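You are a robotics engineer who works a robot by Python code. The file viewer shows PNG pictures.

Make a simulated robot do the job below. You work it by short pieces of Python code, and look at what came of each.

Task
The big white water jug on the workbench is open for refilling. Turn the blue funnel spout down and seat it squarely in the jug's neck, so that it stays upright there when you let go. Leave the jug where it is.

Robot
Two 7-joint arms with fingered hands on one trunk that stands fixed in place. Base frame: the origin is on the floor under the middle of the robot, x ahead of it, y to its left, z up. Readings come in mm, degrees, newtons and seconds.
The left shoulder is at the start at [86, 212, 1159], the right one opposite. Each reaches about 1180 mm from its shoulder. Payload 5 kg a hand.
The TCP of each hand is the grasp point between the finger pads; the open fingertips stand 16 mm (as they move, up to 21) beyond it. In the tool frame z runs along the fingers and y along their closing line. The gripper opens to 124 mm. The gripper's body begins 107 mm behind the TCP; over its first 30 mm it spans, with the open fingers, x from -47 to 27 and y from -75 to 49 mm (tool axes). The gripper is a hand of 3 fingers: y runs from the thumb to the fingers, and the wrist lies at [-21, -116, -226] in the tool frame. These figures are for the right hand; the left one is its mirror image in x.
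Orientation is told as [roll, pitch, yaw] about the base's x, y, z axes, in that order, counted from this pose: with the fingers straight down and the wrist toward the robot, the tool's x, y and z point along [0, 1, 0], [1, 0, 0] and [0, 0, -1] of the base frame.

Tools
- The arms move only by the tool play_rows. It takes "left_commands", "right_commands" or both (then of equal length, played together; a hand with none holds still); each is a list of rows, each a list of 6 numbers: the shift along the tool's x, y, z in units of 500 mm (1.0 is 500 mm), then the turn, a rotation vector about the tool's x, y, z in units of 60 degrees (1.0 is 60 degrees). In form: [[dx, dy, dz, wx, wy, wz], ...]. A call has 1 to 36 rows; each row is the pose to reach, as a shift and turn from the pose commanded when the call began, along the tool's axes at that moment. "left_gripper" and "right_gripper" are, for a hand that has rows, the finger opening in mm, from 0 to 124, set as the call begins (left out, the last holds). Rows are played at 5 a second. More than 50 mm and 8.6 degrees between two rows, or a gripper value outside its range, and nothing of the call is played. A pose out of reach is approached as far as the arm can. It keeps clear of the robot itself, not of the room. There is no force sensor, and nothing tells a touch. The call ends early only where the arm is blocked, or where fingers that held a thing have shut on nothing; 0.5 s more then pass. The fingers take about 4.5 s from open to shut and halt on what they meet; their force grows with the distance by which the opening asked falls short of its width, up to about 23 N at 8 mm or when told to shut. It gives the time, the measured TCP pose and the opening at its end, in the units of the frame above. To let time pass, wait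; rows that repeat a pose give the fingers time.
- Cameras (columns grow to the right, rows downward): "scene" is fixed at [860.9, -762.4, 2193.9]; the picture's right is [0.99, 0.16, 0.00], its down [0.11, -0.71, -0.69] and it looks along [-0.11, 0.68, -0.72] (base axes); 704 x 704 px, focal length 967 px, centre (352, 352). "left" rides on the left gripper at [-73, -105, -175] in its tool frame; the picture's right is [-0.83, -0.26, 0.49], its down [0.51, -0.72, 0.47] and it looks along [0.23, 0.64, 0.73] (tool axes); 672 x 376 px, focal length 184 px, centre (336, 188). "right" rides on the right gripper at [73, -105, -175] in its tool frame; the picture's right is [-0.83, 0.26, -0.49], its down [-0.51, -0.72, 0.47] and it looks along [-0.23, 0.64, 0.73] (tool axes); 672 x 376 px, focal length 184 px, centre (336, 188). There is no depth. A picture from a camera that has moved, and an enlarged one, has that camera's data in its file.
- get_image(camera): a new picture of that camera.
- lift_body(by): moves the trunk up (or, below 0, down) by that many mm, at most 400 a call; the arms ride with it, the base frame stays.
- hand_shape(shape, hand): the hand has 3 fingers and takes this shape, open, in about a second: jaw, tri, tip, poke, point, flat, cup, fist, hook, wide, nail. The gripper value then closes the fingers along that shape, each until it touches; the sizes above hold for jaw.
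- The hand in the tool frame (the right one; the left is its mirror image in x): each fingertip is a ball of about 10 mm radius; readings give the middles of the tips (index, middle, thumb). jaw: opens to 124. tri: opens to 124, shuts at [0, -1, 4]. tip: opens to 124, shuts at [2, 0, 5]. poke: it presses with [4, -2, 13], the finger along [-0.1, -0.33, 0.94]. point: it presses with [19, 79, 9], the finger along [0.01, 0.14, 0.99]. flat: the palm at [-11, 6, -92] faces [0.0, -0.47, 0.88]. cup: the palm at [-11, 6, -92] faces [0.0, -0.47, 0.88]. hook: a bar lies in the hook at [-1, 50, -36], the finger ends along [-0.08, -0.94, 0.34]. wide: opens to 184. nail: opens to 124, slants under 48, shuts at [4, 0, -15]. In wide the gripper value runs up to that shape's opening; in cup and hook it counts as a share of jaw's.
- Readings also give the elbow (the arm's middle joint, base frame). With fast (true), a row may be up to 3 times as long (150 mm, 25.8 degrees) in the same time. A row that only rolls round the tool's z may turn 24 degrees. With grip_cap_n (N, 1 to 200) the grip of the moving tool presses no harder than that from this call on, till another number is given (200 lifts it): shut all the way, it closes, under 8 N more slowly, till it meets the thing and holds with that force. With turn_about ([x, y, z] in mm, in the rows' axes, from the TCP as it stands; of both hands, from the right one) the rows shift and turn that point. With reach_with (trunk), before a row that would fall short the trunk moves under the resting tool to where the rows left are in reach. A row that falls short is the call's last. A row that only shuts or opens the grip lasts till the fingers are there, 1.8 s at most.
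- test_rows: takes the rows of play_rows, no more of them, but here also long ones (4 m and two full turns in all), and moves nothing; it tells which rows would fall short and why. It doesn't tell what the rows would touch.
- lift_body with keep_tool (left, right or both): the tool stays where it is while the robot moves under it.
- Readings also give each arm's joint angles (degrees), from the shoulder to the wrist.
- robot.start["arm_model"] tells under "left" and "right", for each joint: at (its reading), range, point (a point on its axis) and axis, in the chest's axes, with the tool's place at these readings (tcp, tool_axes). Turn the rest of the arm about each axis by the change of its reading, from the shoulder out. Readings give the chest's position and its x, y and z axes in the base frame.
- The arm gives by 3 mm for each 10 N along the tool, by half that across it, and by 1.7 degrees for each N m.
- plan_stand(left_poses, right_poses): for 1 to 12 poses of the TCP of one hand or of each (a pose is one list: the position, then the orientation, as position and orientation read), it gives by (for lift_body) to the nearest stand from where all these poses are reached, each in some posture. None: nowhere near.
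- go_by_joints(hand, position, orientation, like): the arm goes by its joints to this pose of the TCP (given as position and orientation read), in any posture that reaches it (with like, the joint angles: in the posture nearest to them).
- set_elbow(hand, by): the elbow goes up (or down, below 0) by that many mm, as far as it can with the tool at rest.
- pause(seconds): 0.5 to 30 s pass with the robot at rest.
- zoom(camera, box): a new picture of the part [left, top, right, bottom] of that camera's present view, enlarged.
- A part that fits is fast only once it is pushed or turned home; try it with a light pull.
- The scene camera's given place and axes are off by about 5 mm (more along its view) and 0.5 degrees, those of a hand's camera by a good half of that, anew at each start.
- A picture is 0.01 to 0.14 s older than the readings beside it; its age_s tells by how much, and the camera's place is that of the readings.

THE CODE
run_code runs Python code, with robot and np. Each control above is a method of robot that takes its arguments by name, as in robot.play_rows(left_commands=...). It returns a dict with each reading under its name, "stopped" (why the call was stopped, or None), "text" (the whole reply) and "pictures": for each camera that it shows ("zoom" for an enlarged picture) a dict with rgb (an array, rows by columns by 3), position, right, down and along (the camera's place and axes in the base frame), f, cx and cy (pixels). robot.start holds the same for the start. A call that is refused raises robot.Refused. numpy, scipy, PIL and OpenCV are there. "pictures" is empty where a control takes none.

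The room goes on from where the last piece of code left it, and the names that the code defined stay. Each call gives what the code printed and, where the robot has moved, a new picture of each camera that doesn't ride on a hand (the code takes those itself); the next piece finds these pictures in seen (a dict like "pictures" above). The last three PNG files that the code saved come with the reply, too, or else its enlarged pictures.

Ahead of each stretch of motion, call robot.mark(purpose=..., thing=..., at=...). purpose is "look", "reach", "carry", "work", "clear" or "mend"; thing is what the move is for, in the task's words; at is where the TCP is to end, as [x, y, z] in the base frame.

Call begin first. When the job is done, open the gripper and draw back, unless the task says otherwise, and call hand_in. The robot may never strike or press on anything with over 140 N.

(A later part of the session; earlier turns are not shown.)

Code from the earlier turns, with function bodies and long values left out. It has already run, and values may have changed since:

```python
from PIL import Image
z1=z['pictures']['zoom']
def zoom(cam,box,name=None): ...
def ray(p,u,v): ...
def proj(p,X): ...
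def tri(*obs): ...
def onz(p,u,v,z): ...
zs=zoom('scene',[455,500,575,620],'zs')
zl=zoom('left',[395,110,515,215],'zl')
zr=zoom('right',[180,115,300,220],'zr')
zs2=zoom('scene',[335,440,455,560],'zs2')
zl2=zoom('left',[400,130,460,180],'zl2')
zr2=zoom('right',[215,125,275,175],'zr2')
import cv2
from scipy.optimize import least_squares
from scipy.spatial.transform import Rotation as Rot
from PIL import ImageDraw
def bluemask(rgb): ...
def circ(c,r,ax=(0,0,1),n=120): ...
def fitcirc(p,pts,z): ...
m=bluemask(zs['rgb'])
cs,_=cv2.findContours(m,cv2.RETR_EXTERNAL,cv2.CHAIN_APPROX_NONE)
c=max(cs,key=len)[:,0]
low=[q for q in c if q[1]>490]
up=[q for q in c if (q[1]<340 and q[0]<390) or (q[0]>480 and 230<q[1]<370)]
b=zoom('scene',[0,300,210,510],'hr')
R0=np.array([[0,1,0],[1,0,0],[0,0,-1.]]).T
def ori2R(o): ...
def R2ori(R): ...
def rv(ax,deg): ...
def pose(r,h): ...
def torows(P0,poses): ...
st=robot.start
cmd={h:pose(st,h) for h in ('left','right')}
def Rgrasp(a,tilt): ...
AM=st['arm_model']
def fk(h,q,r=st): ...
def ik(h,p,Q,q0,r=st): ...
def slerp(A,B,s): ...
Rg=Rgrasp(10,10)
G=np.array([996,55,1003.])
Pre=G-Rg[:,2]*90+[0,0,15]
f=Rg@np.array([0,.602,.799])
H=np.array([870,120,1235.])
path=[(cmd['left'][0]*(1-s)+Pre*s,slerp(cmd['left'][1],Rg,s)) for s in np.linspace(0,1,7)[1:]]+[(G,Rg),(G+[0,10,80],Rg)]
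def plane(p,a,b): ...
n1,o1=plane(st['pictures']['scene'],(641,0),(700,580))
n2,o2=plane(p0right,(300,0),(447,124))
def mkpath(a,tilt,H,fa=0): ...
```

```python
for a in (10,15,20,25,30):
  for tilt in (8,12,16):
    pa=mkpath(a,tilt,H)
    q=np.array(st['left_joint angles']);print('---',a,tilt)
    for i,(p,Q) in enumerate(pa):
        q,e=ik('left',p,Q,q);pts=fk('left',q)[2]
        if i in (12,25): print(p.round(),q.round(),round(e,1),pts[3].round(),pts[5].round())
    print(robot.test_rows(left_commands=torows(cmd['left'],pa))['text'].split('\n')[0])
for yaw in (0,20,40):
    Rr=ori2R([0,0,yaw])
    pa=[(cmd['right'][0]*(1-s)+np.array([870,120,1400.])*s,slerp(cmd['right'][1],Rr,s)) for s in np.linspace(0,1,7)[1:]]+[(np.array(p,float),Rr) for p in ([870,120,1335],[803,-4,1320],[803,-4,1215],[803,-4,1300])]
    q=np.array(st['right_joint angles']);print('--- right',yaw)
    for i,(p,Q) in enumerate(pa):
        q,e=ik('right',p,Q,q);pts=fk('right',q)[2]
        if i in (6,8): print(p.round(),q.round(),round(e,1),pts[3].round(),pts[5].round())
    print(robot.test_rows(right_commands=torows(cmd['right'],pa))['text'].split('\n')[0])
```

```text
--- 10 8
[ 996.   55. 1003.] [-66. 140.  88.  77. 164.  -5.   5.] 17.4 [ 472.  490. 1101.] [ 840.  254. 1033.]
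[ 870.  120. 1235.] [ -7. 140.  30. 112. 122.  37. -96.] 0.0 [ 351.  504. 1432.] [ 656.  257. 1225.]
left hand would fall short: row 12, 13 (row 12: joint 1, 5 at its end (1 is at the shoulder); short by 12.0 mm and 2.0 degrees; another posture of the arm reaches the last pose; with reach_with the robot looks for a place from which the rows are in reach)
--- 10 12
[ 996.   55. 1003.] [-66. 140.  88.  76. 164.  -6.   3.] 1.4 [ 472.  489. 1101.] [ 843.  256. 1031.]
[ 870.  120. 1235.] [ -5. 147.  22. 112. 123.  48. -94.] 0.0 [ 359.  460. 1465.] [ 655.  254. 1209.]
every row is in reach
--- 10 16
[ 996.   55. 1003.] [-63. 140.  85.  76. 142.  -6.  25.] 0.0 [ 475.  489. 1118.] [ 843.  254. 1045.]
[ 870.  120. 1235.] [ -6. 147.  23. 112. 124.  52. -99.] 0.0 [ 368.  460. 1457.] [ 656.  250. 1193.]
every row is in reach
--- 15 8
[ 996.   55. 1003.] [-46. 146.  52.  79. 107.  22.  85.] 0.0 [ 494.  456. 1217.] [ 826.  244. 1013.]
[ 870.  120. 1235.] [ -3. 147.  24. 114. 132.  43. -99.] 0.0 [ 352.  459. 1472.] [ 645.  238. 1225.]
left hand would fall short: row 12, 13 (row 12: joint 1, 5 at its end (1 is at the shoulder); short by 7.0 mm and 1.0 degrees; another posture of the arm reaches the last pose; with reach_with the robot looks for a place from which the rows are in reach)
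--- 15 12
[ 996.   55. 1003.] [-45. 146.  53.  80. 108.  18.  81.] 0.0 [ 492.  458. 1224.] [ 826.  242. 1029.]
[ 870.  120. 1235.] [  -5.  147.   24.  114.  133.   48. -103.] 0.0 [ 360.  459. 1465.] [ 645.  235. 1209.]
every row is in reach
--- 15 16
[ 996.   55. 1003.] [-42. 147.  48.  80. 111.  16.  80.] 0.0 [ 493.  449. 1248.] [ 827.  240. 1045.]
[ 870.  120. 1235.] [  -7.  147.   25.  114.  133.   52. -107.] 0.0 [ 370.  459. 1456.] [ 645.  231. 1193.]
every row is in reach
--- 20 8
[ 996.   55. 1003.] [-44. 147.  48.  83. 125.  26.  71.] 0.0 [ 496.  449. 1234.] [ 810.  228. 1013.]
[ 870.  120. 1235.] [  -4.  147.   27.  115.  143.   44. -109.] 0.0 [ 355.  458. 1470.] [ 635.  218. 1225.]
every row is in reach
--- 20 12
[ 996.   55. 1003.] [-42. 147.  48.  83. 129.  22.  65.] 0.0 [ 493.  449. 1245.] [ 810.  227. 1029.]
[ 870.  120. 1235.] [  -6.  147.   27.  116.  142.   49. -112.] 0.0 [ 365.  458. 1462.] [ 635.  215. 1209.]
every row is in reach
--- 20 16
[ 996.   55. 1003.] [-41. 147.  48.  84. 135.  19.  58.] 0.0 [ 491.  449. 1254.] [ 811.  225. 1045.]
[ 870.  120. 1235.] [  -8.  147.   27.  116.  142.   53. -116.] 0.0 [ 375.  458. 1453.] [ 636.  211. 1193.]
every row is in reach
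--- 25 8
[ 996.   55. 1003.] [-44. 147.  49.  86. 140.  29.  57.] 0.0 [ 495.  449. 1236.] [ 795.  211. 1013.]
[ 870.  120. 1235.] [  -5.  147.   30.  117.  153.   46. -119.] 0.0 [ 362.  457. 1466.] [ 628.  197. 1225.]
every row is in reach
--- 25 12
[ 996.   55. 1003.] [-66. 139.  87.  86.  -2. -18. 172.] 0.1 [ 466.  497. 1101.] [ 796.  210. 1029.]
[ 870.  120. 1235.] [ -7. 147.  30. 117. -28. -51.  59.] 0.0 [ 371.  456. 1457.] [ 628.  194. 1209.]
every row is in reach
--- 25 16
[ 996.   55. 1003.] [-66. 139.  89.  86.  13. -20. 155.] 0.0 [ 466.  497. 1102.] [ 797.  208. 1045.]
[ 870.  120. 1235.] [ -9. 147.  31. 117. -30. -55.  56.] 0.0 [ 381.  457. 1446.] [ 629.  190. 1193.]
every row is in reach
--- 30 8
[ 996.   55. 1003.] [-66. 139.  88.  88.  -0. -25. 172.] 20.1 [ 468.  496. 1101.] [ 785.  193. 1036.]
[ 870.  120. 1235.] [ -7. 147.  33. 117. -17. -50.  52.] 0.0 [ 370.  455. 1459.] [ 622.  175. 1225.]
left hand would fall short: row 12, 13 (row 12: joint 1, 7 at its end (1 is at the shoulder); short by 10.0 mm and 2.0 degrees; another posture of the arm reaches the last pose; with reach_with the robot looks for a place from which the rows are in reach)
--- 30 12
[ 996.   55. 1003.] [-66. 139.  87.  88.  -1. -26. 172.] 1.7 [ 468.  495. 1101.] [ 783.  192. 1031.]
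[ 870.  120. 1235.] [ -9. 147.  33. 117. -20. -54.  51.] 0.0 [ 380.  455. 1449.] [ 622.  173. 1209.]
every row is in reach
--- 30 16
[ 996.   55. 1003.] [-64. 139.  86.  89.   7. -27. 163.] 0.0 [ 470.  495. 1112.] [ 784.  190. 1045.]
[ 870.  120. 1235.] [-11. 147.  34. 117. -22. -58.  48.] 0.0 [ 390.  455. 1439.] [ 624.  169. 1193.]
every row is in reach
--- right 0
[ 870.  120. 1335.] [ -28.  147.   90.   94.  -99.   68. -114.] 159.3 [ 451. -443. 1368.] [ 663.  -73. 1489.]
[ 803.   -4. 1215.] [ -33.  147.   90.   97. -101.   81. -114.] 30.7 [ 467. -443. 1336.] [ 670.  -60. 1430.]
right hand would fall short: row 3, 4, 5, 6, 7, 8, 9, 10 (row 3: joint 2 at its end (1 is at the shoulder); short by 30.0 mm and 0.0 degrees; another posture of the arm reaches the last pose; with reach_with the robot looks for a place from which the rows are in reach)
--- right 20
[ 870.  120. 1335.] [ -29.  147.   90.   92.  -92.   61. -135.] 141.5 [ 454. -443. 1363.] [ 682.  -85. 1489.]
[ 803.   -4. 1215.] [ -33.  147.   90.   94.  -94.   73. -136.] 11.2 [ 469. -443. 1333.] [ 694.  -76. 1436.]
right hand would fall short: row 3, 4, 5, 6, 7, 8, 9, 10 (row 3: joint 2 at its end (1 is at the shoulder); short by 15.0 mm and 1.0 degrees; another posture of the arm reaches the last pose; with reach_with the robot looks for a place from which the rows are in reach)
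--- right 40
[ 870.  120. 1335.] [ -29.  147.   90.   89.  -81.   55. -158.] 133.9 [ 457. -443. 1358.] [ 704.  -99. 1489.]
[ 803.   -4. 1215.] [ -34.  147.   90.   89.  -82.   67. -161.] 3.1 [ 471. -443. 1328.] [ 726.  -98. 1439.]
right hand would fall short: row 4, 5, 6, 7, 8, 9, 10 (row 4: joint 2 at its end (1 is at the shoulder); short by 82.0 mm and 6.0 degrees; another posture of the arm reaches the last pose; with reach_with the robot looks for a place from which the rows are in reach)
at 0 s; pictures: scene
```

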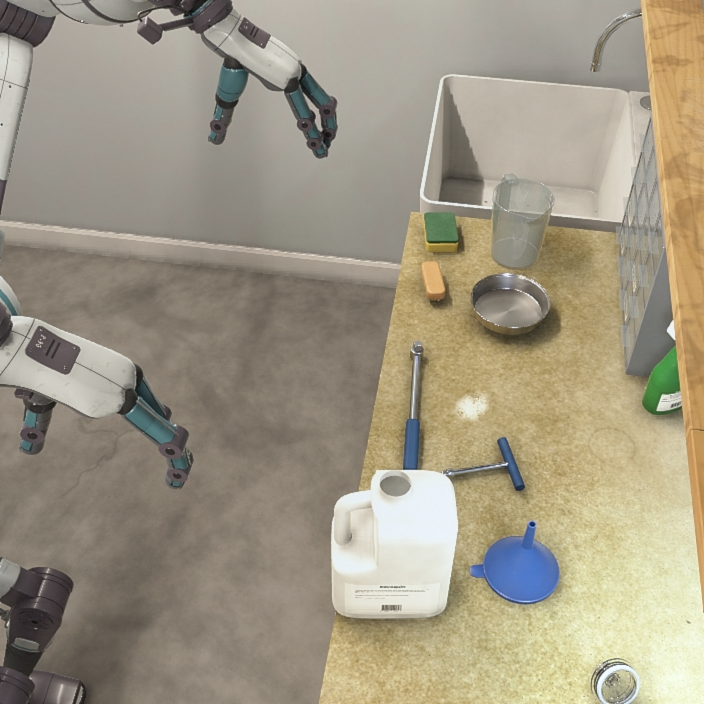

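```python
q0=np.array(st['right_joint angles'])
def ikfree(h,p,Q,q):
    for _ in range(3): q,e=ik(h,p,Q,q)
    return q,e
print('same branch')
for yaw in (0,20,40,55):
  for roll in (0,10,20,30):
    Rr=ori2R([roll,0,yaw]);out=[]
    pa=[(cmd['right'][0]*(1-s)+np.array([780,-70,1370.])*s,slerp(cmd['right'][1],Rr,s)) for s in np.linspace(0,1,7)[1:]]+[(np.array(p,float),Rr) for p in ([780,-70,1320],[803,-4,1300],[803,-4,1215])]
    q=q0
    for i,(p,Q) in enumerate(pa):
        q,e=ik('right',p,Q,q)
        if i>=5: out.append(round(e))
    print(yaw,roll,out,q.round(),robot.test_rows(right_commands=torows(cmd['right'],pa))['text'].split('\n')[0][:110])
print('other branch')
for yaw in (0,20,40):
  for like in ([147,33,-90,90,-90,70,-130],[120,30,-60,90,-90,80,-130],[100,30,-40,90,-90,90,-130]):
    Rr=ori2R([0,0,yaw]);T=np.array([820,40,1390.])
    q,e=ikfree('right',T,Rr,np.array(like,float))
    print(yaw,q.round(),round(e,1),fk('right',q)[2][3].round())
    print('    ',[fk('right',q0+(q-q0)*s)[0].round().tolist() for s in (.2,.4,.6,.8)])
print(robot.plan_stand(right_poses=[[803,-4,1300,0,0,30],[803,-4,1215,0,0,30]])['text'])
```

```text
same branch
0 0 [16, 2, 47, 31] [ -33.  147.   90.   97. -101.   81. -114.] right hand would fall short: row 6, 7, 8, 9 (row 6: joint 2 at its end (1 is at the shoulder); short by 34.0 m
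0 10 [0, 0, 21, 4] [ -33.  147.   90.   95.  -98.   76. -112.] right hand would fall short: row 8, 9 (row 8: joint 2 at its end (1 is at the shoulder); short by 35.0 mm and 
0 20 [0, 0, 0, 0] [ -23.  145.   75.   97.  -88.   59. -108.] every row is in reach
0 30 [0, 0, 0, 0] [ -11.  146.   55.   99.  -73.   38. -109.] every row is in reach
20 0 [1, 0, 29, 11] [ -33.  147.   90.   94.  -94.   73. -136.] right hand would fall short: row 8, 9 (row 8: joint 2 at its end (1 is at the shoulder); short by 50.0 mm and 
20 10 [0, 0, 11, 0] [ -32.  146.   87.   91.  -85.   66. -136.] right hand would fall short: row 8, 9 (row 8: joint 2 at its end (1 is at the shoulder); short by 21.0 mm and 
20 20 [0, 0, 0, 0] [ -24.  145.   73.   91.  -69.   52. -139.] every row is in reach
20 30 [0, 0, 0, 0] [ -17.  145.   59.   91.  -48.   40. -149.] every row is in reach
40 0 [0, 0, 22, 3] [ -34.  147.   90.   89.  -82.   67. -161.] right hand would fall short: row 8, 9 (row 8: joint 2 at its end (1 is at the shoulder); short by 40.0 mm and 
40 10 [0, 0, 16, 0] [ -33.  146.   87.   85.  -71.   64. -164.] right hand would fall short: row 8, 9 (row 8: joint 2 at its end (1 is at the shoulder); short by 30.0 mm and 
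40 20 [0, 0, 10, 0] [ -35.  145.   88.   82.  -62.   63. -166.] right hand would fall short: row 8 (row 8: joint 2 at its end (1 is at the shoulder); short by 20.0 mm and 0.0
40 30 [0, 0, 4, 0] [ -38.  145.   88.   80.  -53.   62. -168.] right hand would fall short: row 8 (row 8: joint 2 at its end (1 is at the shoulder); short by 10.0 mm and 0.0
55 0 [46, 38, 41, 25] [ -44.  147.  104.   89.  -84.   73. -172.] right hand would fall short: row 6, 7, 8, 9 (row 6: joint 2, 7 at its end (1 is at the shoulder); short by 42.
55 10 [41, 33, 43, 29] [ -47.  147.  108.   85.  -78.   75. -172.] right hand would fall short: row 6, 7, 8, 9 (row 6: joint 2, 7 at its end (1 is at the shoulder); short by 38.
55 20 [36, 28, 43, 31] [ -50.  147.  110.   81.  -71.   76. -172.] right hand would fall short: row 6, 7, 8, 9 (row 6: joint 2, 7 at its end (1 is at the shoulder); short by 33.
55 30 [31, 23, 43, 32] [ -52.  147.  111.   78.  -63.   76. -172.] right hand would fall short: row 6, 7, 8, 9 (row 6: joint 2, 7 at its end (1 is at the shoulder); short by 29.
other branch
0 [ 160.   16.  -92.   68.  -89.   88. -128.] 0.0 [ 459. -309. 1445.]
     [[531.0, -525.0, 1446.0], [613.0, -600.0, 1303.0], [768.0, -429.0, 1246.0], [838.0, -156.0, 1301.0]]
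0 [ 149.   14.  -72.   68. -106.  100. -129.] 0.0 [ 504. -298. 1379.]
     [[528.0, -529.0, 1451.0], [599.0, -626.0, 1305.0], [756.0, -483.0, 1230.0], [847.0, -210.0, 1286.0]]
0 [ 142.   11.  -60.   68. -117.  107. -132.] 0.0 [ 526. -277. 1338.]
     [[527.0, -534.0, 1453.0], [593.0, -642.0, 1303.0], [752.0, -511.0, 1217.0], [853.0, -237.0, 1274.0]]
20 [ 157.   19.  -87.   68.  -84.   83. -147.] 0.0 [ 470. -331. 1422.]
     [[530.0, -518.0, 1453.0], [606.0, -602.0, 1318.0], [759.0, -448.0, 1258.0], [837.0, -177.0, 1309.0]]
20 [ 146.   16.  -68.   68. -100.   94. -148.] 0.0 [ 510. -315. 1359.]
     [[528.0, -522.0, 1458.0], [594.0, -624.0, 1320.0], [749.0, -493.0, 1244.0], [845.0, -223.0, 1295.0]]
20 [ 140.   13.  -55.   68. -110.  101. -150.] 0.0 [ 530. -292. 1321.]
     [[527.0, -526.0, 1460.0], [588.0, -638.0, 1318.0], [744.0, -518.0, 1232.0], [850.0, -247.0, 1283.0]]
40 [ 152.   19.  -81.   64.  -78.   82. -169.] 0.0 [ 485. -334. 1395.]
     [[529.0, -516.0, 1459.0], [598.0, -609.0, 1327.0], [752.0, -468.0, 1261.0], [838.0, -198.0, 1310.0]]
40 [ 143.   16.  -63.   64.  -93.   92. -168.] 0.0 [ 518. -314. 1341.]
     [[527.0, -520.0, 1464.0], [589.0, -628.0, 1329.0], [743.0, -506.0, 1250.0], [844.0, -236.0, 1297.0]]
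40 [ 138.   13.  -51.   64. -103.   98. -169.] 0.0 [ 535. -291. 1308.]
     [[525.0, -524.0, 1466.0], [583.0, -641.0, 1328.0], [739.0, -527.0, 1240.0], [849.0, -256.0, 1286.0]]
by: 0.0
at 0 s; pictures: scene
```

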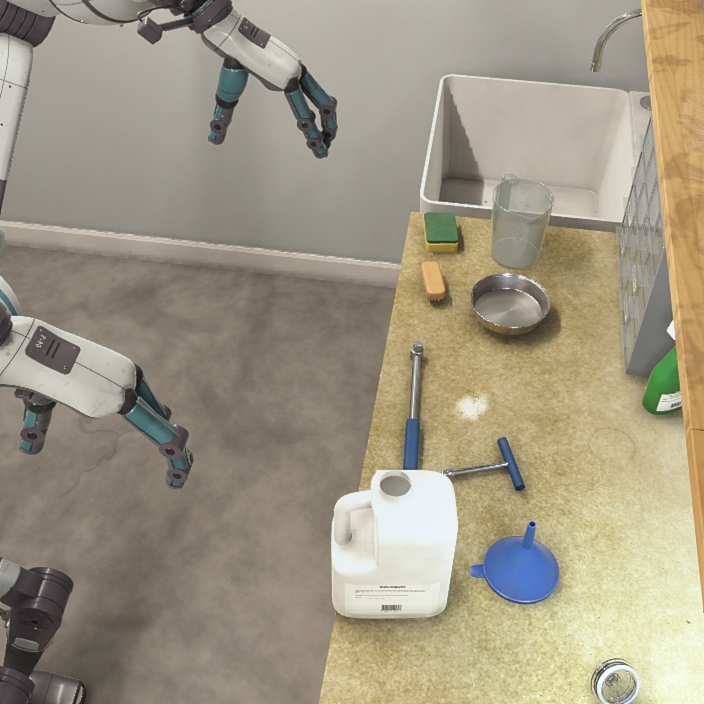

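```python
def ease(n):
    t=np.linspace(0,1,n+1)[1:];return t*t*(3-2*t)
def bez(P,s):
    P=[np.array(p,float) for p in P]
    while len(P)>1: P=[P[i]*(1-s)+P[i+1]*s for i in range(len(P)-1)]
    return P[0]
def bezarc(P,ss):
    u=np.linspace(0,1,400);X=np.array([bez(P,t) for t in u]);L=np.r_[0,np.cumsum(np.linalg.norm(np.diff(X,axis=0),axis=1))]
    return [bez(P,np.interp(s*L[-1],L,u)) for s in ss]
def steps(h,pa):
    A=[cmd[h]]+pa
    return max(np.linalg.norm(a[0]-b[0]) for a,b in zip(A,A[1:])),max(np.degrees(Rot.from_matrix(a[1].T@b[1]).magnitude()) for a,b in zip(A,A[1:]))
def play(left=None,right=None,**kw):
    global last
    if left is not None: kw['left_commands']=torows(cmd['left'],left)
    if right is not None: kw['right_commands']=torows(cmd['right'],right)
    last=robot.play_rows(**kw)
    for h,pa in (('left',left),('right',right)):
        if pa is not None:
            m=pose(last,h)
            print(h,'err',(m[0]-pa[-1][0]).round(1),np.degrees(Rot.from_matrix(m[1]@pa[-1][1].T).as_rotvec()).round(2))
            cmd[h]=pa[-1] if last['stopped'] is None else m
    print(last['text'])
    return last
Rg=Rgrasp(20,12);G=np.array([996,53,1003.])
Pre=G-Rg[:,2]*60+[0,0,8]
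ss=ease(21)
ps=bezarc([cmd['left'][0],Pre-Rg[:,2]*110+[-40,0,70],Pre],ss)
pa=[(p,slerp(cmd['left'][1],Rg,s)) for p,s in zip(ps,ss)]
print(steps('left',pa))
t=robot.test_rows(left_commands=torows(cmd['left'],pa+[(G,Rg),(G-[0,0,6],Rg)]))['text'];print(t)
if t.startswith('every'):
    robot.mark(purpose='reach',thing='blue funnel',at=G.tolist())
    play(left=pa,left_gripper=60)
    p1l=robot.get_image(camera='left')['pictures']['left'];r1=last
    Image.fromarray(p1l['rgb']).resize((1344,752),Image.LANCZOS).save('left.png')
    zs3=zoom('scene',[430,440,600,610],'zs3')
```

```text
(np.float64(43.96737244556235), np.float64(5.717723891265419))
every row is in reach
left fingertips at the last pose, as now bent (base frame): [[1064.0, 71.0, 1004.0], [1063.0, 75.0, 979.0], [929.0, 26.0, 995.0]]
left err [-0.3  0.1 -0.8] [ 0.06  0.13 -0.1 ]
clock: 4.7
left_position: [975.6, 108.2, 1022.7]
left_orientation: [-77.9, 0.1, 19.9]
left_grip_width: 59.2
left_shape: jaw
left_fingertips: [[-7.6, 39.6, 5.0], [14.9, 39.4, 5.5], [-0.4, -40.5, 2.8]]
left_joint angles: [-40.1, 140.4, 48.1, 87.3, 124.0, 19.9, 67.6]
left_elbow: [461.4, 499.2, 1254.6]
right_position: [552.1, -236.7, 1463.0]
right_orientation: [0.0, 0.0, 0.1]
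right_grip_width: 123.8
right_shape: jaw
right_fingertips: [[8.8, 71.9, 3.9], [-16.3, 72.5, 5.3], [-0.2, -72.1, 2.6]]
right_joint angles: [28.7, 135.0, 48.5, 101.8, -58.5, 81.9, -137.9]
right_elbow: [134.7, -531.2, 1512.0]
left joints allow a turn about the tool's z of: [90.0, -100.0]
trunk travel left (down, up): [-352.0, 211.0]
chest position: [68.6, -0.7, 1170.5]
chest axes: [[0.8441, 0.0, -0.5362], [0.0, 1.0, 0.0], [0.5362, -0.0001, 0.8441]]
zs3 (704, 704, 3) 4005.0 -323.0 -364.4
at 5 s; pictures: scene, left.png, zs3.png
```

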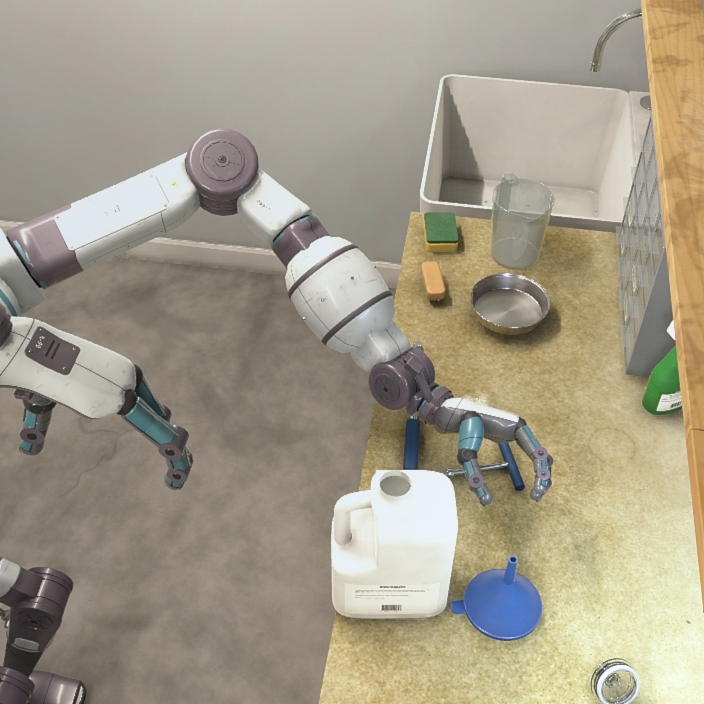

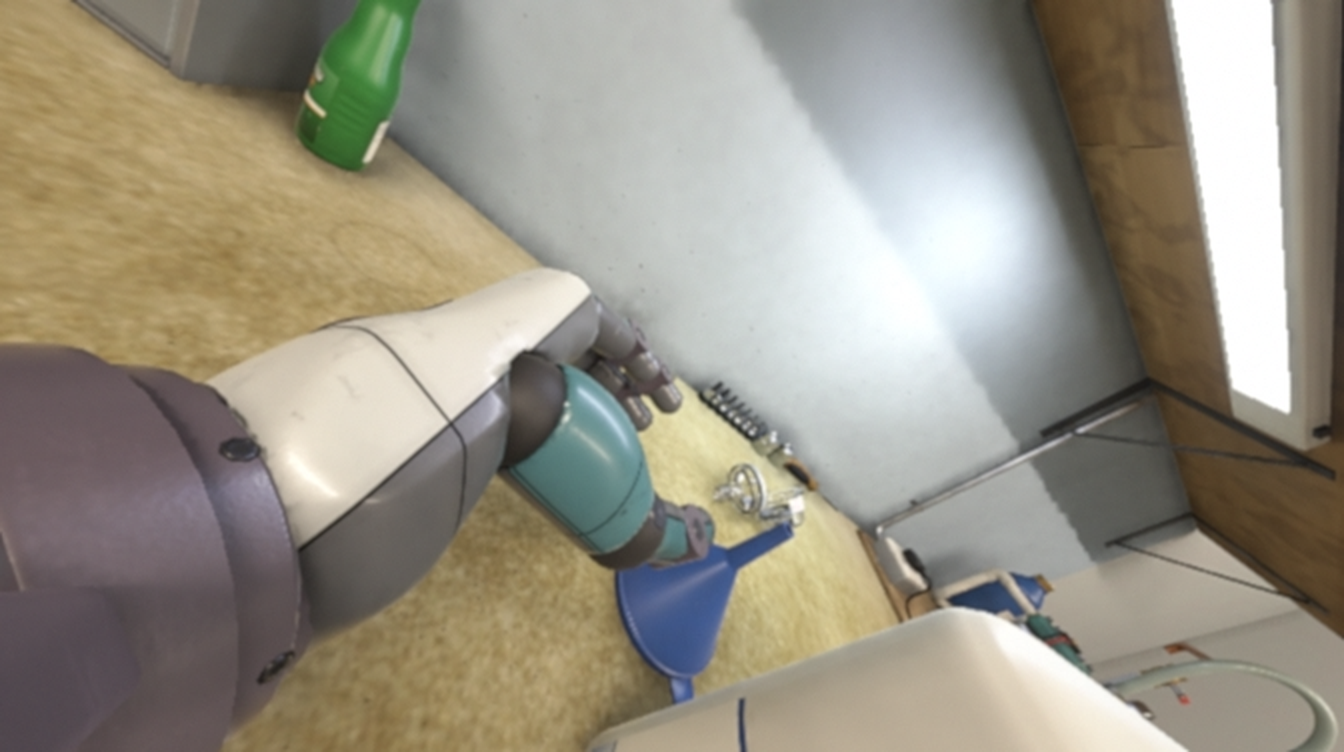

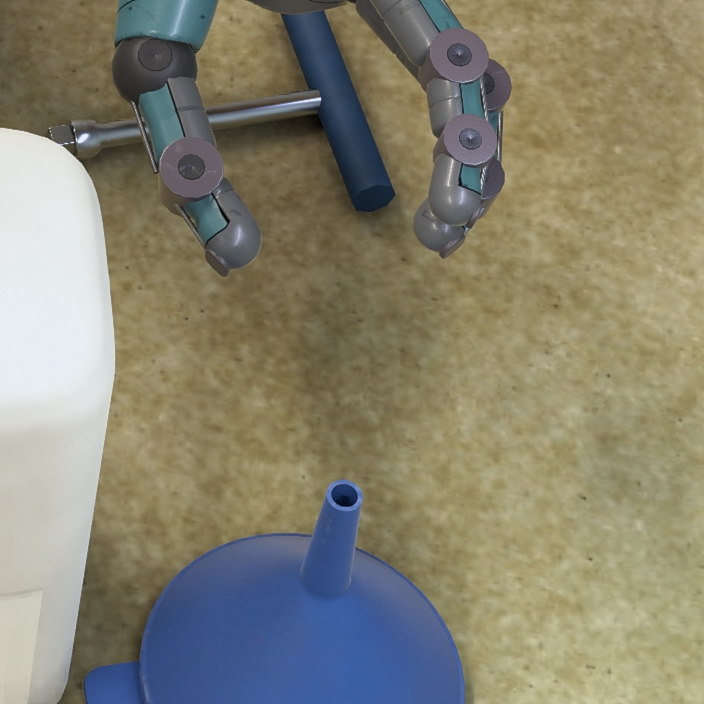

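```python
zs4=zoom('scene',[435,530,555,650],'zs4')
zl4=zoom('left',[290,240,450,360],'zl4')
zr4=zoom('right',[215,125,295,175],'zr4')
def tips(r,h):
    p,Q=pose(r,h);return np.array([p+Q@np.array(t) for t in r[h+'_fingertips']])
print(tips(last,'left'),proj(zs3,tips(last,'left')))
print(proj(p1l,tips(last,'left'))*2)
print(onz(zs3,344,495,1028))
print(proj(zl4,onz(zs3,344,495,1028)),proj(zr4,onz(zs3,344,495,1028)))
```

```text
zs4 (704, 704, 3) 5673.7 -486.9 -1044.3
zl4 (376, 672, 3) 577.9 229.5 -162.9
zr4 (376, 672, 3) 1387.0 945.1 473.8
[[1015.05217455  115.5878378  1029.01393506]
 [1013.38887714  119.48172257 1006.90938568]
 [ 938.47849622   91.76137783 1022.57486742]] [[493.7166128  199.43575242]
 [480.22724818 226.43559982]
 [271.84995529 236.66625839]]
[[667.34904372 395.02923494]
 [639.69837408 412.38232711]
 [693.32660754 519.19791243]]
[ 967.78572053  -13.60274533 1028.        ]
[[431.38134504  98.01185115]] [[406.06624616 167.20549889]]
at 5 s; pictures: zs4.png, zl4.png, zr4.png
```

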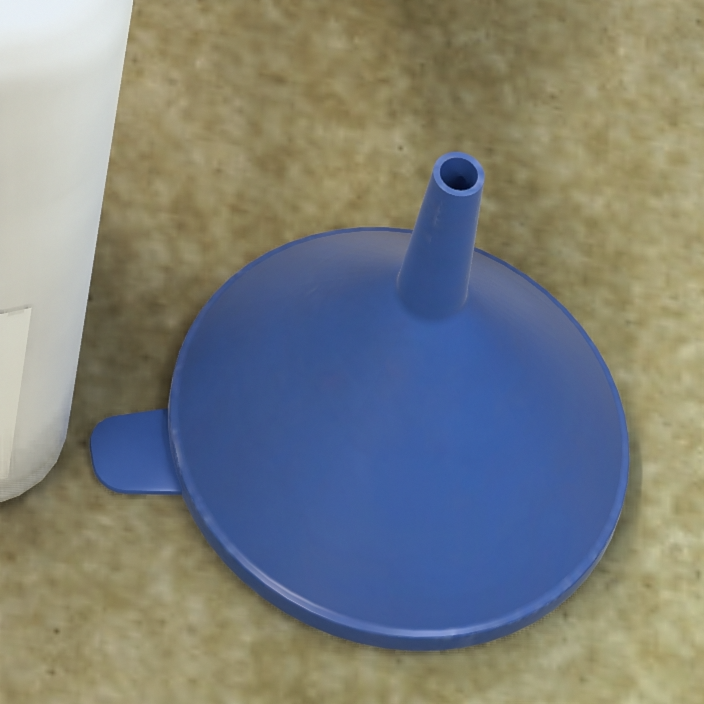

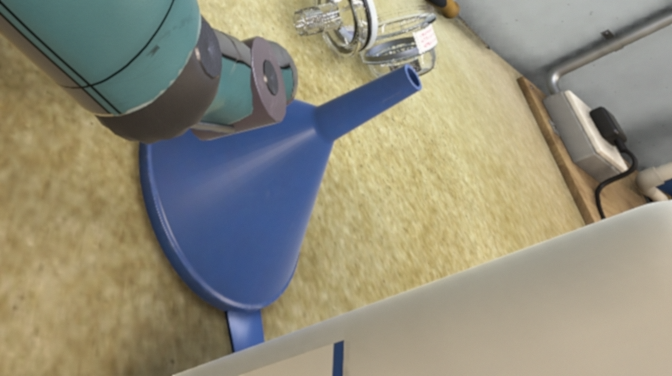

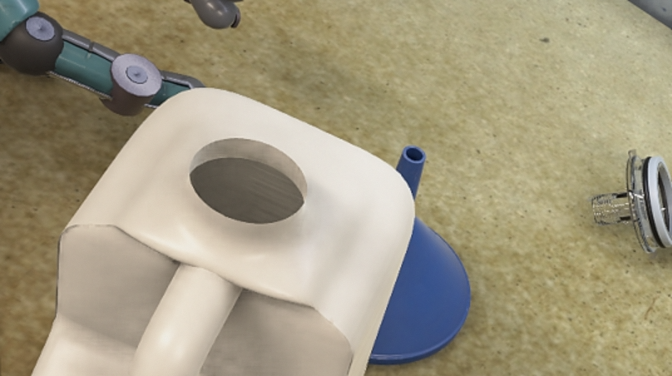

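```python
hl,hr=a if isinstance(a,dict) else None,b
hl=dict(st['pictures']['scene'],f=4005.0,cx=670.9,cy=1416.3)
zl5=zoom('left',[295,170,375,230],'zl5')
zr5=zoom('right',[320,145,400,205],'zr5')
zr6=zoom('right',[190,100,280,155],'zr6')
print(proj(zl5,tips(last,'left')),proj(zr5,tips(last,'right')),proj(zr6,tips(last,'left')))
```

```text
zl5 (376, 672, 3) 1155.8 342.3 112.8
zr5 (376, 672, 3) 1155.8 185.6 269.5
zr6 (376, 672, 3) 1260.9 1026.5 601.6
[[327.72414515 172.43663162]
 [241.06838601 226.82031908]
 [409.13647776 561.57480257]] [[231.16005141 218.20857282]
 [317.50859713 275.3553713 ]
 [ 55.87986051 926.59694127]] [[376.69847791 153.51732895]
 [364.67609794 177.87837178]
 [334.9222227  254.36036236]]
at 5 s; pictures: zl5.png, zr5.png, zr6.png
```

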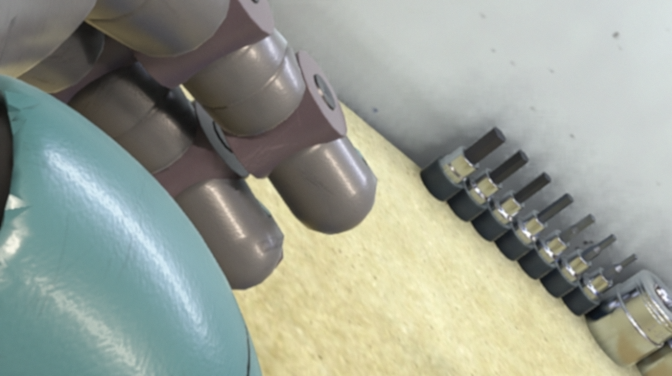

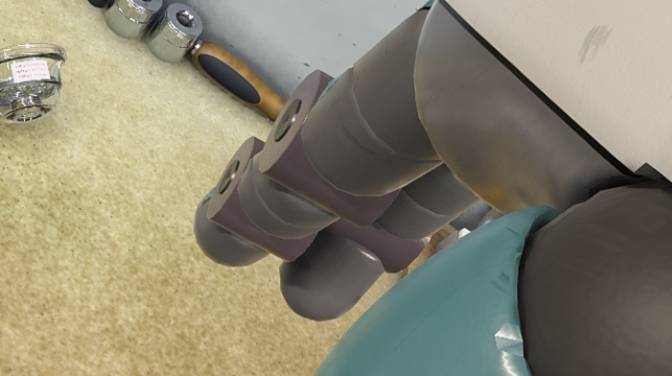

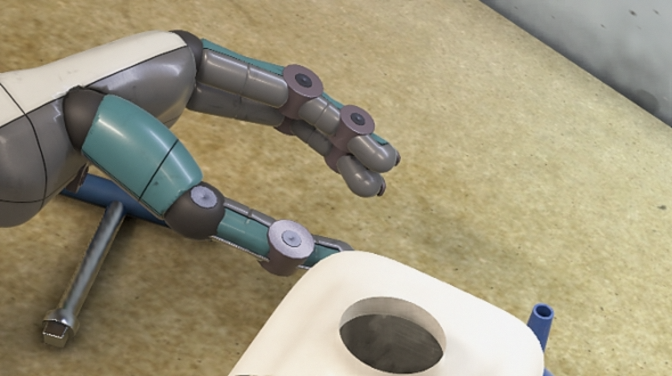

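```python
def corr(p,c):
    B=np.stack([p['right'],p['down'],p['along']],1)
    B2=B@Rot.from_rotvec(np.radians(c[3:6])).as_matrix()
    return dict(p,position=np.array(p['position'])+B@c[:3],right=B2[:,0],down=B2[:,1],along=B2[:,2])
TL1=tips(r1,'left');TL0=tips(st,'left');TR0=tips(st,'right');TR1=tips(r1,'right')
OBS=[('s',zs3,TL1[0],455,200),('s',zs3,TL1[1],440,226),('s',zs3,TL1[2],233,239),
('s',hl,TL0[0],538,582),('s',hl,TL0[2],112,523),('s',hr,TR0[1],586,600),('s',hr,TR0[2],105,482),
('l',zl5,TL1[0],331,190),('l',zl5,TL1[1],240,246),('r',zr5,TR1[0],236,225),('r',zr5,TR1[1],322,279),
('r',zr6,TL1[0],383,157),('r',zr6,TL1[1],367,182),
('s',zs,'tip0',453.5,142),('l',zl2,'tip0',233,82),('r',zr2,'tip0',406,65),
('s',zs4,'tip1',458.5,174),('l',zl4,'tip1',412.5,78),('r',zr4,'tip1',414,154.5),
('s',zs4,'base1',433,291),('l',zl4,'base1',323,125),
('s',zs2,'neck',354,255),('l',zl,'neck',378,97),('r',zr2,'neck',324.5,182.5),('r',zr4,'neck',248.5,181),
('s',zs2,'tw',643,192),('r',zr6,'tw',56,331),('l',zl,'tw',150,313)]
def BA():
    global CAL,PTS
    names=sorted({o[2] for o in OBS if isinstance(o[2],str)})
    X0=[tri(*[(o[1],o[3],o[4]) for o in OBS if isinstance(o[2],str) and o[2]==n])[0] for n in names]
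    sig=np.r_[4,4,8,.4,.4,.4,[2.5]*3,[.25]*3,[2.5]*3,[.25]*3]
    def f(x):
        C={'s':x[:6],'l':x[6:12],'r':x[12:18]};P=dict(zip(names,x[18:].reshape(-1,3)));out=[]
        for k,p,X,u,v in OBS:
            w=0.7 if isinstance(X,str) else 1.0
            X=P[X] if isinstance(X,str) else X
            q=corr(p,C[k]);d=(X-q['position'])@q['along']
            out+=list((proj(q,X)[0]-[u,v])*d/q['f']/w)
        return np.r_[out,x[:18]/sig]
    s=least_squares(f,np.r_[np.zeros(18),np.ravel(X0)])
    CAL={'s':s.x[:6],'l':s.x[6:12],'r':s.x[12:18]};PTS=dict(zip(names,s.x[18:].reshape(-1,3)))
    sd=np.sqrt(np.diag(np.linalg.inv(s.jac.T@s.jac)))[18:].reshape(-1,3)
    print(s.fun[:-18].round(1))
    for k in CAL: print(k,CAL[k].round(2))
    for k,e in zip(PTS,sd): print(k,PTS[k].round(1),e.round(1))
BA()
S=lambda p:corr(p,CAL['s']);L=lambda p:corr(p,CAL['l']);Rr_=lambda p:corr(p,CAL['r'])
def jugring(q,z):
    cx,cy,yaw,hx,hy,r=q;out=[]
    for k,(sx,sy) in enumerate([(1,1),(-1,1),(-1,-1),(1,-1)]):
        for t in np.linspace(0,np.pi/2,8)+k*np.pi/2: out.append([sx*(hx-r)+r*np.cos(t),sy*(hy-r)+r*np.sin(t),0])
    out.append(out[0])
    return np.array(out)@rv([0,0,1],yaw).T+[cx,cy,z]
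JUG=[PTS['neck'][0],PTS['neck'][1],9.5,86,57,25]
def draw(p,curves,name):
    im=Image.fromarray(p['rgb']).copy();d=ImageDraw.Draw(im)
    for c in curves: d.line([tuple(x) for x in proj(p,c)],fill=(255,0,0))
    im.save(name+'.png')
cv=[jugring(JUG,z) for z in (925,1020,1110)]
draw(S(z1),cv,'o1');draw(L(zl),cv,'o2');draw(Rr_(zr),cv,'o3')
```

```text
[ 0.1  0.   0.6  0.4 -0.2 -0.8  0.   0.8 -0.1 -0.7  0.1  0.2  0.4  0.4
 -0.3 -0.1  0.4 -0.4 -0.  -0.4  0.1  0.3 -1.6  0.1  0.8 -0.3 -0.1  0.1
 -0.4 -0.7 -0.4  0.6  0.2 -0.1  0.1 -0.1 -0.1  0.3 -0.4  0.2 -0.  -0.4
 -0.  -0.3  0.   0.4  0.1 -0.2  0.4  0.2 -0.1  0.   0.5 -0.7  0.2  0.7]
s [ 4.18  3.22  8.5   0.05  0.4  -0.26]
l [ 0.1  -3.54  2.24 -0.04 -0.11  0.03]
r [-0.3  -0.95  1.09  0.05 -0.16  0.07]
base1 [981.9  -9.  971.9] [0.8 0.8 1. ]
neck [ 811.2   -2.2 1155.1] [0.7 0.7 1.1]
tip0 [1006.3   54.3 1024. ] [0.9 0.8 1.4]
tip1 [ 981.8   -8.9 1024.7] [0.7 0.6 0.9]
tw [875.5 209.4 912.9] [0.8 1.1 1.7]
at 5 s; pictures: o1.png, o2.png, o3.png
```

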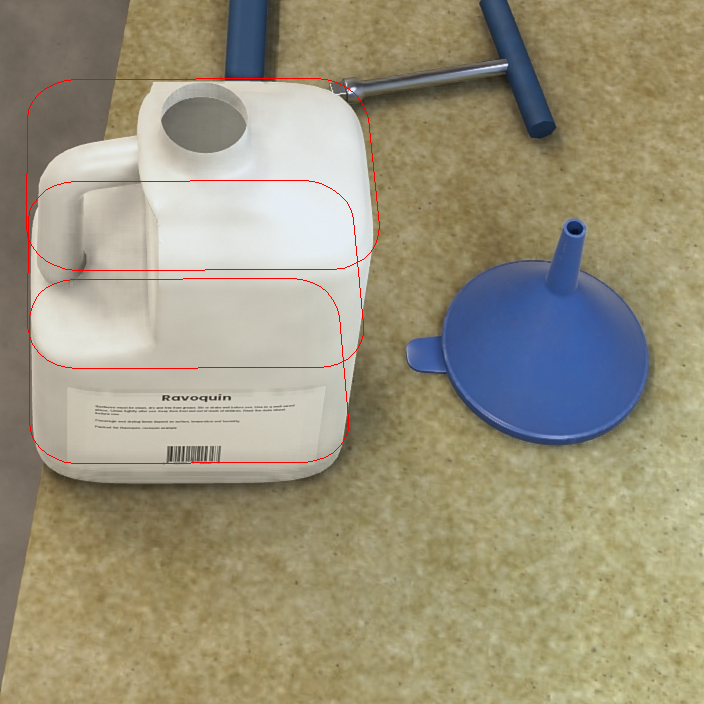

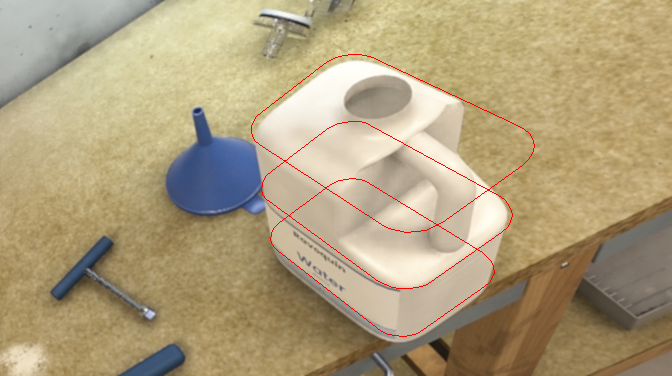

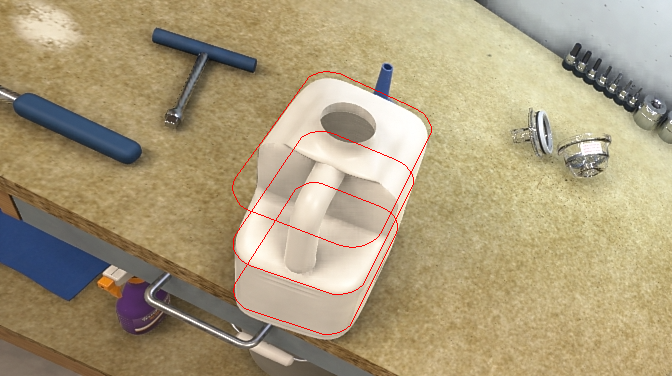

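```python
p,Q=pose(r1,'left')
TH={}
for n,(u1,u2) in {'ip':((190,166),(291,239)),'mcp':((153,55),(202,196))}.items():
    X,e=tri((S(zs3),*u1),(Rr_(zr6),*u2));TH[n]=Q.T@(X-p);print(n,TH[n].round(1),e)
def jugdist(X):
    d=np.abs((rv([0,0,1],-JUG[2])@(X-[JUG[0],JUG[1],0]))[:2])-[JUG[3]-25,JUG[4]-25]
    h=np.linalg.norm(np.maximum(d,0))+min(d.max(),0)-25
    v=X[2]-1145
    return np.hypot(max(h,0),max(v,0))+min(max(h,v),0)
SPH=[(np.array([0,-40.5,3]),11),(TH['ip']+[10,0,0],13),(TH['mcp']+[13,0,0],16),(np.array([0,-56,-95.]),19),(np.array([0,-56,-120.]),19),(np.array([-73,-105,-175.]),25),(np.array([21,-116,-226.]),50)]
def clr(p,Q): return [round(jugdist(p+Q@c)-r) for c,r in SPH]
AX=np.array([981.8,-8.9])
def Gpose(a,tilt,h=1002,dz=3.5):
    R=Rgrasp(a,tilt);c=np.array([*AX,h-3.5]);return c-R@[3.5,0,dz],R
for a in (-10,-5,0,5,10,15):
  for tilt in (8,12,16,20,25):
    G,Rg=Gpose(a,tilt);ss=np.linspace(0,1,7)[1:]
    pa=[(cmd['left'][0]*(1-s)+G*s,slerp(cmd['left'][1],Rg,min(1,s*1.5))) for s in ss]
    q=np.array(last['left_joint angles'])
    for pp,QQ in pa: q,e=ik('left',pp,QQ,q,last)
    pa+=[(G+[4,15,60],Rg),(G+[4,30,120],Rg)]
    print(a,tilt,clr(G,Rg),q.round(),round(e,1),robot.test_rows(left_commands=torows(cmd['left'],pa))['text'].split('\n')[0].replace('left hand would fall short','').replace('(1 is at the shoulder)','')[:90])
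```

```text
ip [-10.7 -51.4 -21.9] [0.0, 0.0]
mcp [-15.7 -54.7 -64.5] [0.6, 0.6]
-10 8 [32, 28, 37, 52, 71, 90, 127] [-66. 147.  87.  65.   1.  29. 166.] 16.4 : row 5, 6, 7, 8 (row 5: joint 1, 2 at its end ; short by 20.0 mm and 0.0 degrees; another
-10 12 [32, 28, 36, 51, 70, 82, 126] [-66. 147.  88.  65.  -8.  28. 172.] 14.7 : row 5, 6, 7, 8 (row 5: joint 1, 2, 7 at its end ; short by 17.0 mm and 0.0 degrees; anot
-10 16 [32, 27, 36, 50, 68, 74, 123] [-62. 147.  84.  65.  -8.  27. 172.] 14.6 : row 5, 6, 7, 8 (row 5: joint 2, 7 at its end ; short by 16.0 mm and 0.0 degrees; another
-10 20 [32, 27, 35, 48, 66, 65, 119] [-59. 147.  79.  66.  -8.  26. 172.] 16.2 : row 5, 6, 7, 8 (row 5: joint 2, 7 at its end ; short by 18.0 mm and 0.0 degrees; another
-10 25 [32, 27, 34, 46, 62, 53, 113] [-55. 147.  74.  68.  -8.  24. 172.] 20.7 : row 5, 6, 7, 8 (row 5: joint 1, 2 at its end ; short by 11.0 mm and 0.0 degrees; another
-5 8 [31, 25, 30, 43, 61, 79, 117] [-66. 147.  86.  66.   5.  24. 164.] 3.7 : row 6 (row 6: joint 1, 2 at its end ; short by 9.0 mm and 0.0 degrees; another posture o
-5 12 [31, 24, 29, 42, 60, 72, 115] [-65. 147.  87.  66.  -6.  23. 172.] 2.0 : row 6 (row 6: joint 1, 2, 7 at its end ; short by 6.0 mm and 0.0 degrees; another postur
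-5 16 [31, 24, 29, 40, 58, 63, 112] [-61. 147.  81.  67.  -5.  22. 172.] 2.8 every row is in reach
-5 20 [31, 24, 28, 39, 56, 55, 109] [-57. 147.  76.  69.  -4.  20. 172.] 6.1 every row is in reach
-5 25 [31, 24, 27, 37, 52, 43, 102] [-53. 147.  70.  71.  -4.  18. 172.] 13.1 : row 6 (row 6: joint 2 at its end ; short by 6.0 mm and 0.0 degrees; another posture of t
0 8 [30, 22, 23, 33, 51, 68, 106] [-59. 147.  72.  70.  38.  19. 139.] 0.0 every row is in reach
0 12 [30, 21, 22, 32, 49, 61, 105] [-57. 147.  71.  71.  32.  17. 144.] 0.0 every row is in reach
0 16 [30, 21, 22, 31, 48, 53, 102] [-55. 147.  70.  72.  21.  15. 153.] 0.0 every row is in reach
0 20 [30, 21, 21, 30, 45, 44, 98] [-54. 147.  71.  72.   5.  13. 167.] 0.0 every row is in reach
0 25 [30, 21, 21, 28, 42, 32, 92] [-51. 147.  67.  74.  -0.  12. 172.] 7.7 every row is in reach
5 8 [30, 19, 16, 23, 40, 58, 97] [-54. 147.  65.  75.  70.  17. 113.] 0.0 every row is in reach
5 12 [30, 19, 16, 23, 39, 51, 95] [-53. 147.  64.  75.  66.  14. 115.] 0.0 every row is in reach
5 16 [30, 19, 16, 22, 37, 43, 92] [-51. 147.  64.  76.  57.  10. 122.] 0.0 every row is in reach
5 20 [30, 19, 15, 20, 35, 34, 89] [-50. 147.  65.  76.  39.   7. 138.] 0.0 every row is in reach
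5 25 [30, 19, 15, 18, 32, 22, 82] [-49. 147.  64.  77.   3.   4. 172.] 4.1 every row is in reach
10 8 [30, 17, 10, 14, 29, 48, 87] [-52. 147.  62.  79.  99.  17.  86.] 0.0 every row is in reach
10 12 [30, 17, 10, 13, 28, 41, 85] [-50. 147.  61.  79. 102.  14.  83.] 0.0 every row is in reach
10 16 [30, 17, 10, 12, 26, 33, 83] [-49. 147.  61.  80. 106.  10.  77.] 0.0 every row is in reach
10 20 [30, 17, 10, 11, 24, 24, 79] [-48. 147.  62.  80. 118.   5.  63.] 0.0 every row is in reach
10 25 [30, 17, 10, 9, 21, 12, 73] [-58. 144.  81.  80.  70. -11.  96.] 0.0 : row 6, 7 (row 6: joint 2 at its end ; short by 16.0 mm and 0.0 degrees; another posture 
15 8 [30, 15, 4, 4, 19, 39, 76] [-51. 147.  60.  82. 123.  20.  64.] 0.0 every row is in reach
15 12 [30, 15, 4, 3, 17, 31, 74] [-49. 147.  60.  83. 130.  17.  56.] 0.0 every row is in reach
15 16 [30, 15, 5, 3, 16, 23, 72] [-48. 147.  60.  83. 141.  13.  44.] 0.0 every row is in reach
15 20 [30, 15, 5, 2, 14, 14, 68] [-47. 147.  61.  83. 159.  11.  24.] 0.0 every row is in reach
15 25 [30, 15, 5, 1, 11, 2, 62] [-45. 147.  58.  84. 164.   9.  18.] 13.7 : row 5, 6, 7, 8 (row 5: joint 2, 5 at its end ; short by 8.0 mm and 0.0 degrees; another
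at 5 s; pictures: scene
```

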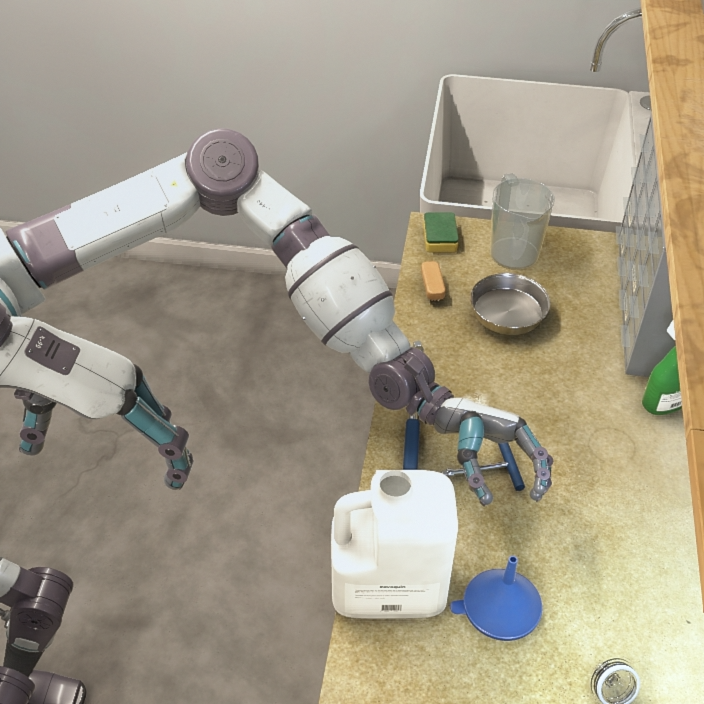

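```python
G,Rg=Gpose(5,7,dz=4)
ss=ease(10)
ps=bezarc([cmd['left'][0],G-Rg[:,2]*55+[3,0,0],G],ss)
pa=[(p,slerp(cmd['left'][1],Rg,1-(1-s)**1.5)) for p,s in zip(ps,ss)]
print(steps('left',pa),np.min([clr(*x) for x in pa],0))
t=robot.test_rows(left_commands=torows(cmd['left'],pa))['text'];print(t)
if t.startswith('every'):
    robot.mark(purpose='reach',thing='blue funnel',at=G.tolist())
    play(left=pa,left_gripper=42);r2=last
    zs6=zoom('scene',[430,480,580,630],'zs6')
    zl6=zoom('left',[290,180,410,280],'zl6')
    print(proj(S(zs6),PTS['tip1']),proj(L(zl6),PTS['tip1']))
    p,Q=pose(last,'left');print(Q.T@(np.array([*AX,998.5])-p))
```

```text
(np.float64(17.11590478198869), np.float64(2.727526256017298)) [30 19 16 24 41 60 97]
every row is in reach
left fingertips at the last pose, as now bent (base frame): [[1021.0, -8.0, 1008.0], [1020.0, -6.0, 986.0], [940.0, -12.0, 1001.0]]
left err [ 0.8 -0.3 -1.7] [ 0. -0. -0.]
clock: 7.2
left_position: [982.3, -5.7, 1000.8]
left_orientation: [-83.0, 0.0, 5.0]
left_grip_width: 42.5
left_shape: jaw
left_fingertips: [[-7.9, 29.6, 5.1], [14.7, 30.7, 5.4], [-0.5, -31.8, 2.9]]
left_joint angles: [-55.3, 146.7, 66.8, 74.8, 69.3, 17.0, 112.5]
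left_elbow: [504.3, 449.3, 1161.0]
right_position: [552.6, -236.5, 1463.0]
right_orientation: [0.0, 0.0, 0.1]
right_grip_width: 123.8
right_shape: jaw
right_fingertips: [[8.8, 71.9, 3.9], [-16.3, 72.5, 5.3], [-0.2, -72.1, 2.6]]
right_joint angles: [28.8, 135.1, 48.6, 101.6, -58.4, 82.1, -138.0]
right_elbow: [133.7, -528.5, 1516.5]
left joints allow a turn about the tool's z of: [20.0, -10.0]
trunk travel left (down, up): [-352.0, 211.0]
chest position: [69.8, 0.3, 1169.2]
chest axes: [[0.8431, 0.0, -0.5378], [0.0, 1.0, 0.0], [0.5378, 0.0, 0.8431]]
zs6 (704, 704, 3) 4539.0 -366.1 -600.7
zl6 (376, 672, 3) 693.5 283.4 30.1
[[390.638948   373.70093905]] [[345.51709476 152.83701108]]
[ 1.89966906 -0.77699573  3.40110793]
at 7 s; pictures: scene, zs6.png, zl6.png
```

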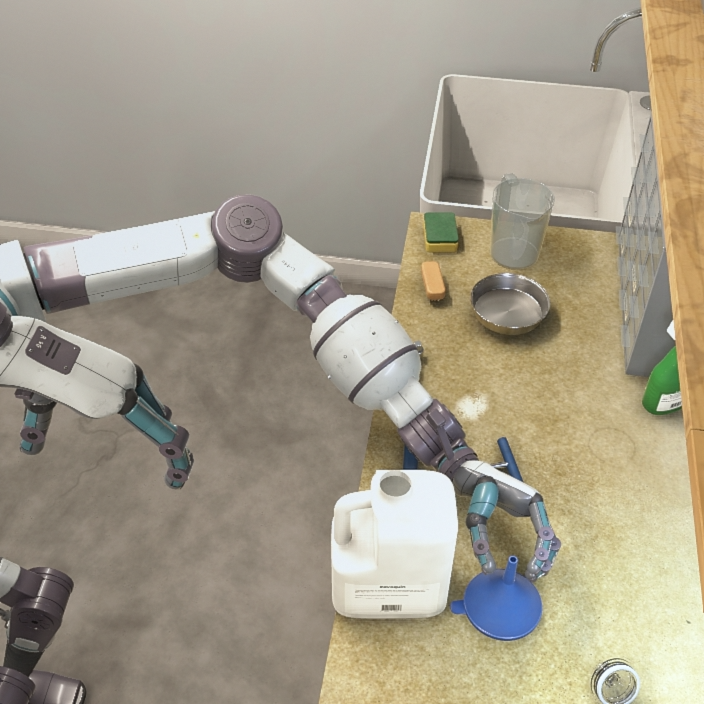

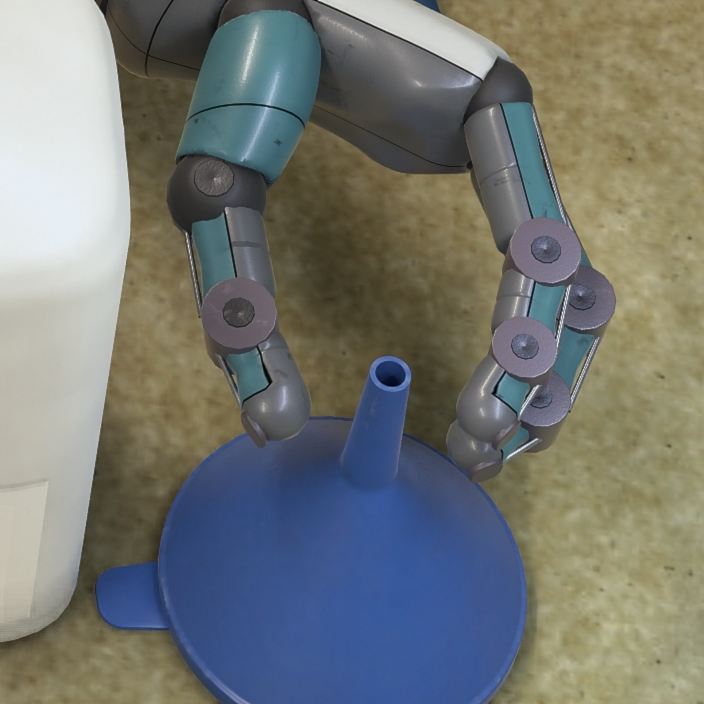

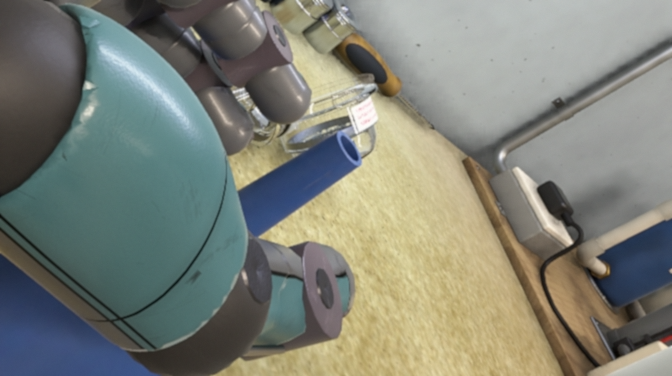

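```python
play(left=[cmd['left']],left_gripper=0,grip_cap_n=14);r3=last
zs7=zoom('scene',[430,480,580,630],'zs7')
zl7=zoom('left',[290,180,410,280],'zl7')
print(proj(S(zs7),tips(last,'left')))
```

```text
left err [ 0.4 -0.3 -1.8] [ 0.  -0.   0.1]
clock: 9.5
left_position: [981.9, -5.7, 1000.7]
left_orientation: [-83.0, 0.0, 5.1]
left_grip_width: 10.5
left_shape: jaw
left_fingertips: [[-8.4, 11.4, 5.8], [14.8, 13.8, 3.4], [-1.5, -19.2, 2.8]]
left_joint angles: [-55.3, 146.7, 66.8, 74.8, 69.3, 17.0, 112.5]
left_elbow: [504.3, 449.3, 1161.0]
right_position: [552.2, -236.5, 1463.1]
right_orientation: [0.0, 0.0, 0.1]
right_grip_width: 123.8
right_shape: jaw
right_fingertips: [[8.8, 71.9, 3.9], [-16.3, 72.5, 5.3], [-0.2, -72.1, 2.6]]
right_joint angles: [28.8, 135.1, 48.6, 101.6, -58.4, 82.1, -138.0]
right_elbow: [133.7, -528.5, 1516.5]
left joints allow a turn about the tool's z of: [20.0, -10.0]
trunk travel left (down, up): [-352.0, 211.0]
chest position: [69.6, 0.3, 1169.2]
chest axes: [[0.8432, 0.0, -0.5376], [0.0, 1.0, 0.0], [0.5376, 0.0, 0.8432]]
zs7 (704, 704, 3) 4539.0 -366.1 -600.7
zl7 (376, 672, 3) 693.5 283.4 30.1
[[424.14571198 416.39730653]
 [421.15417873 442.01490303]
 [317.60594539 410.3130596 ]]
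at 10 s; pictures: scene, zs7.png, zl7.png
```

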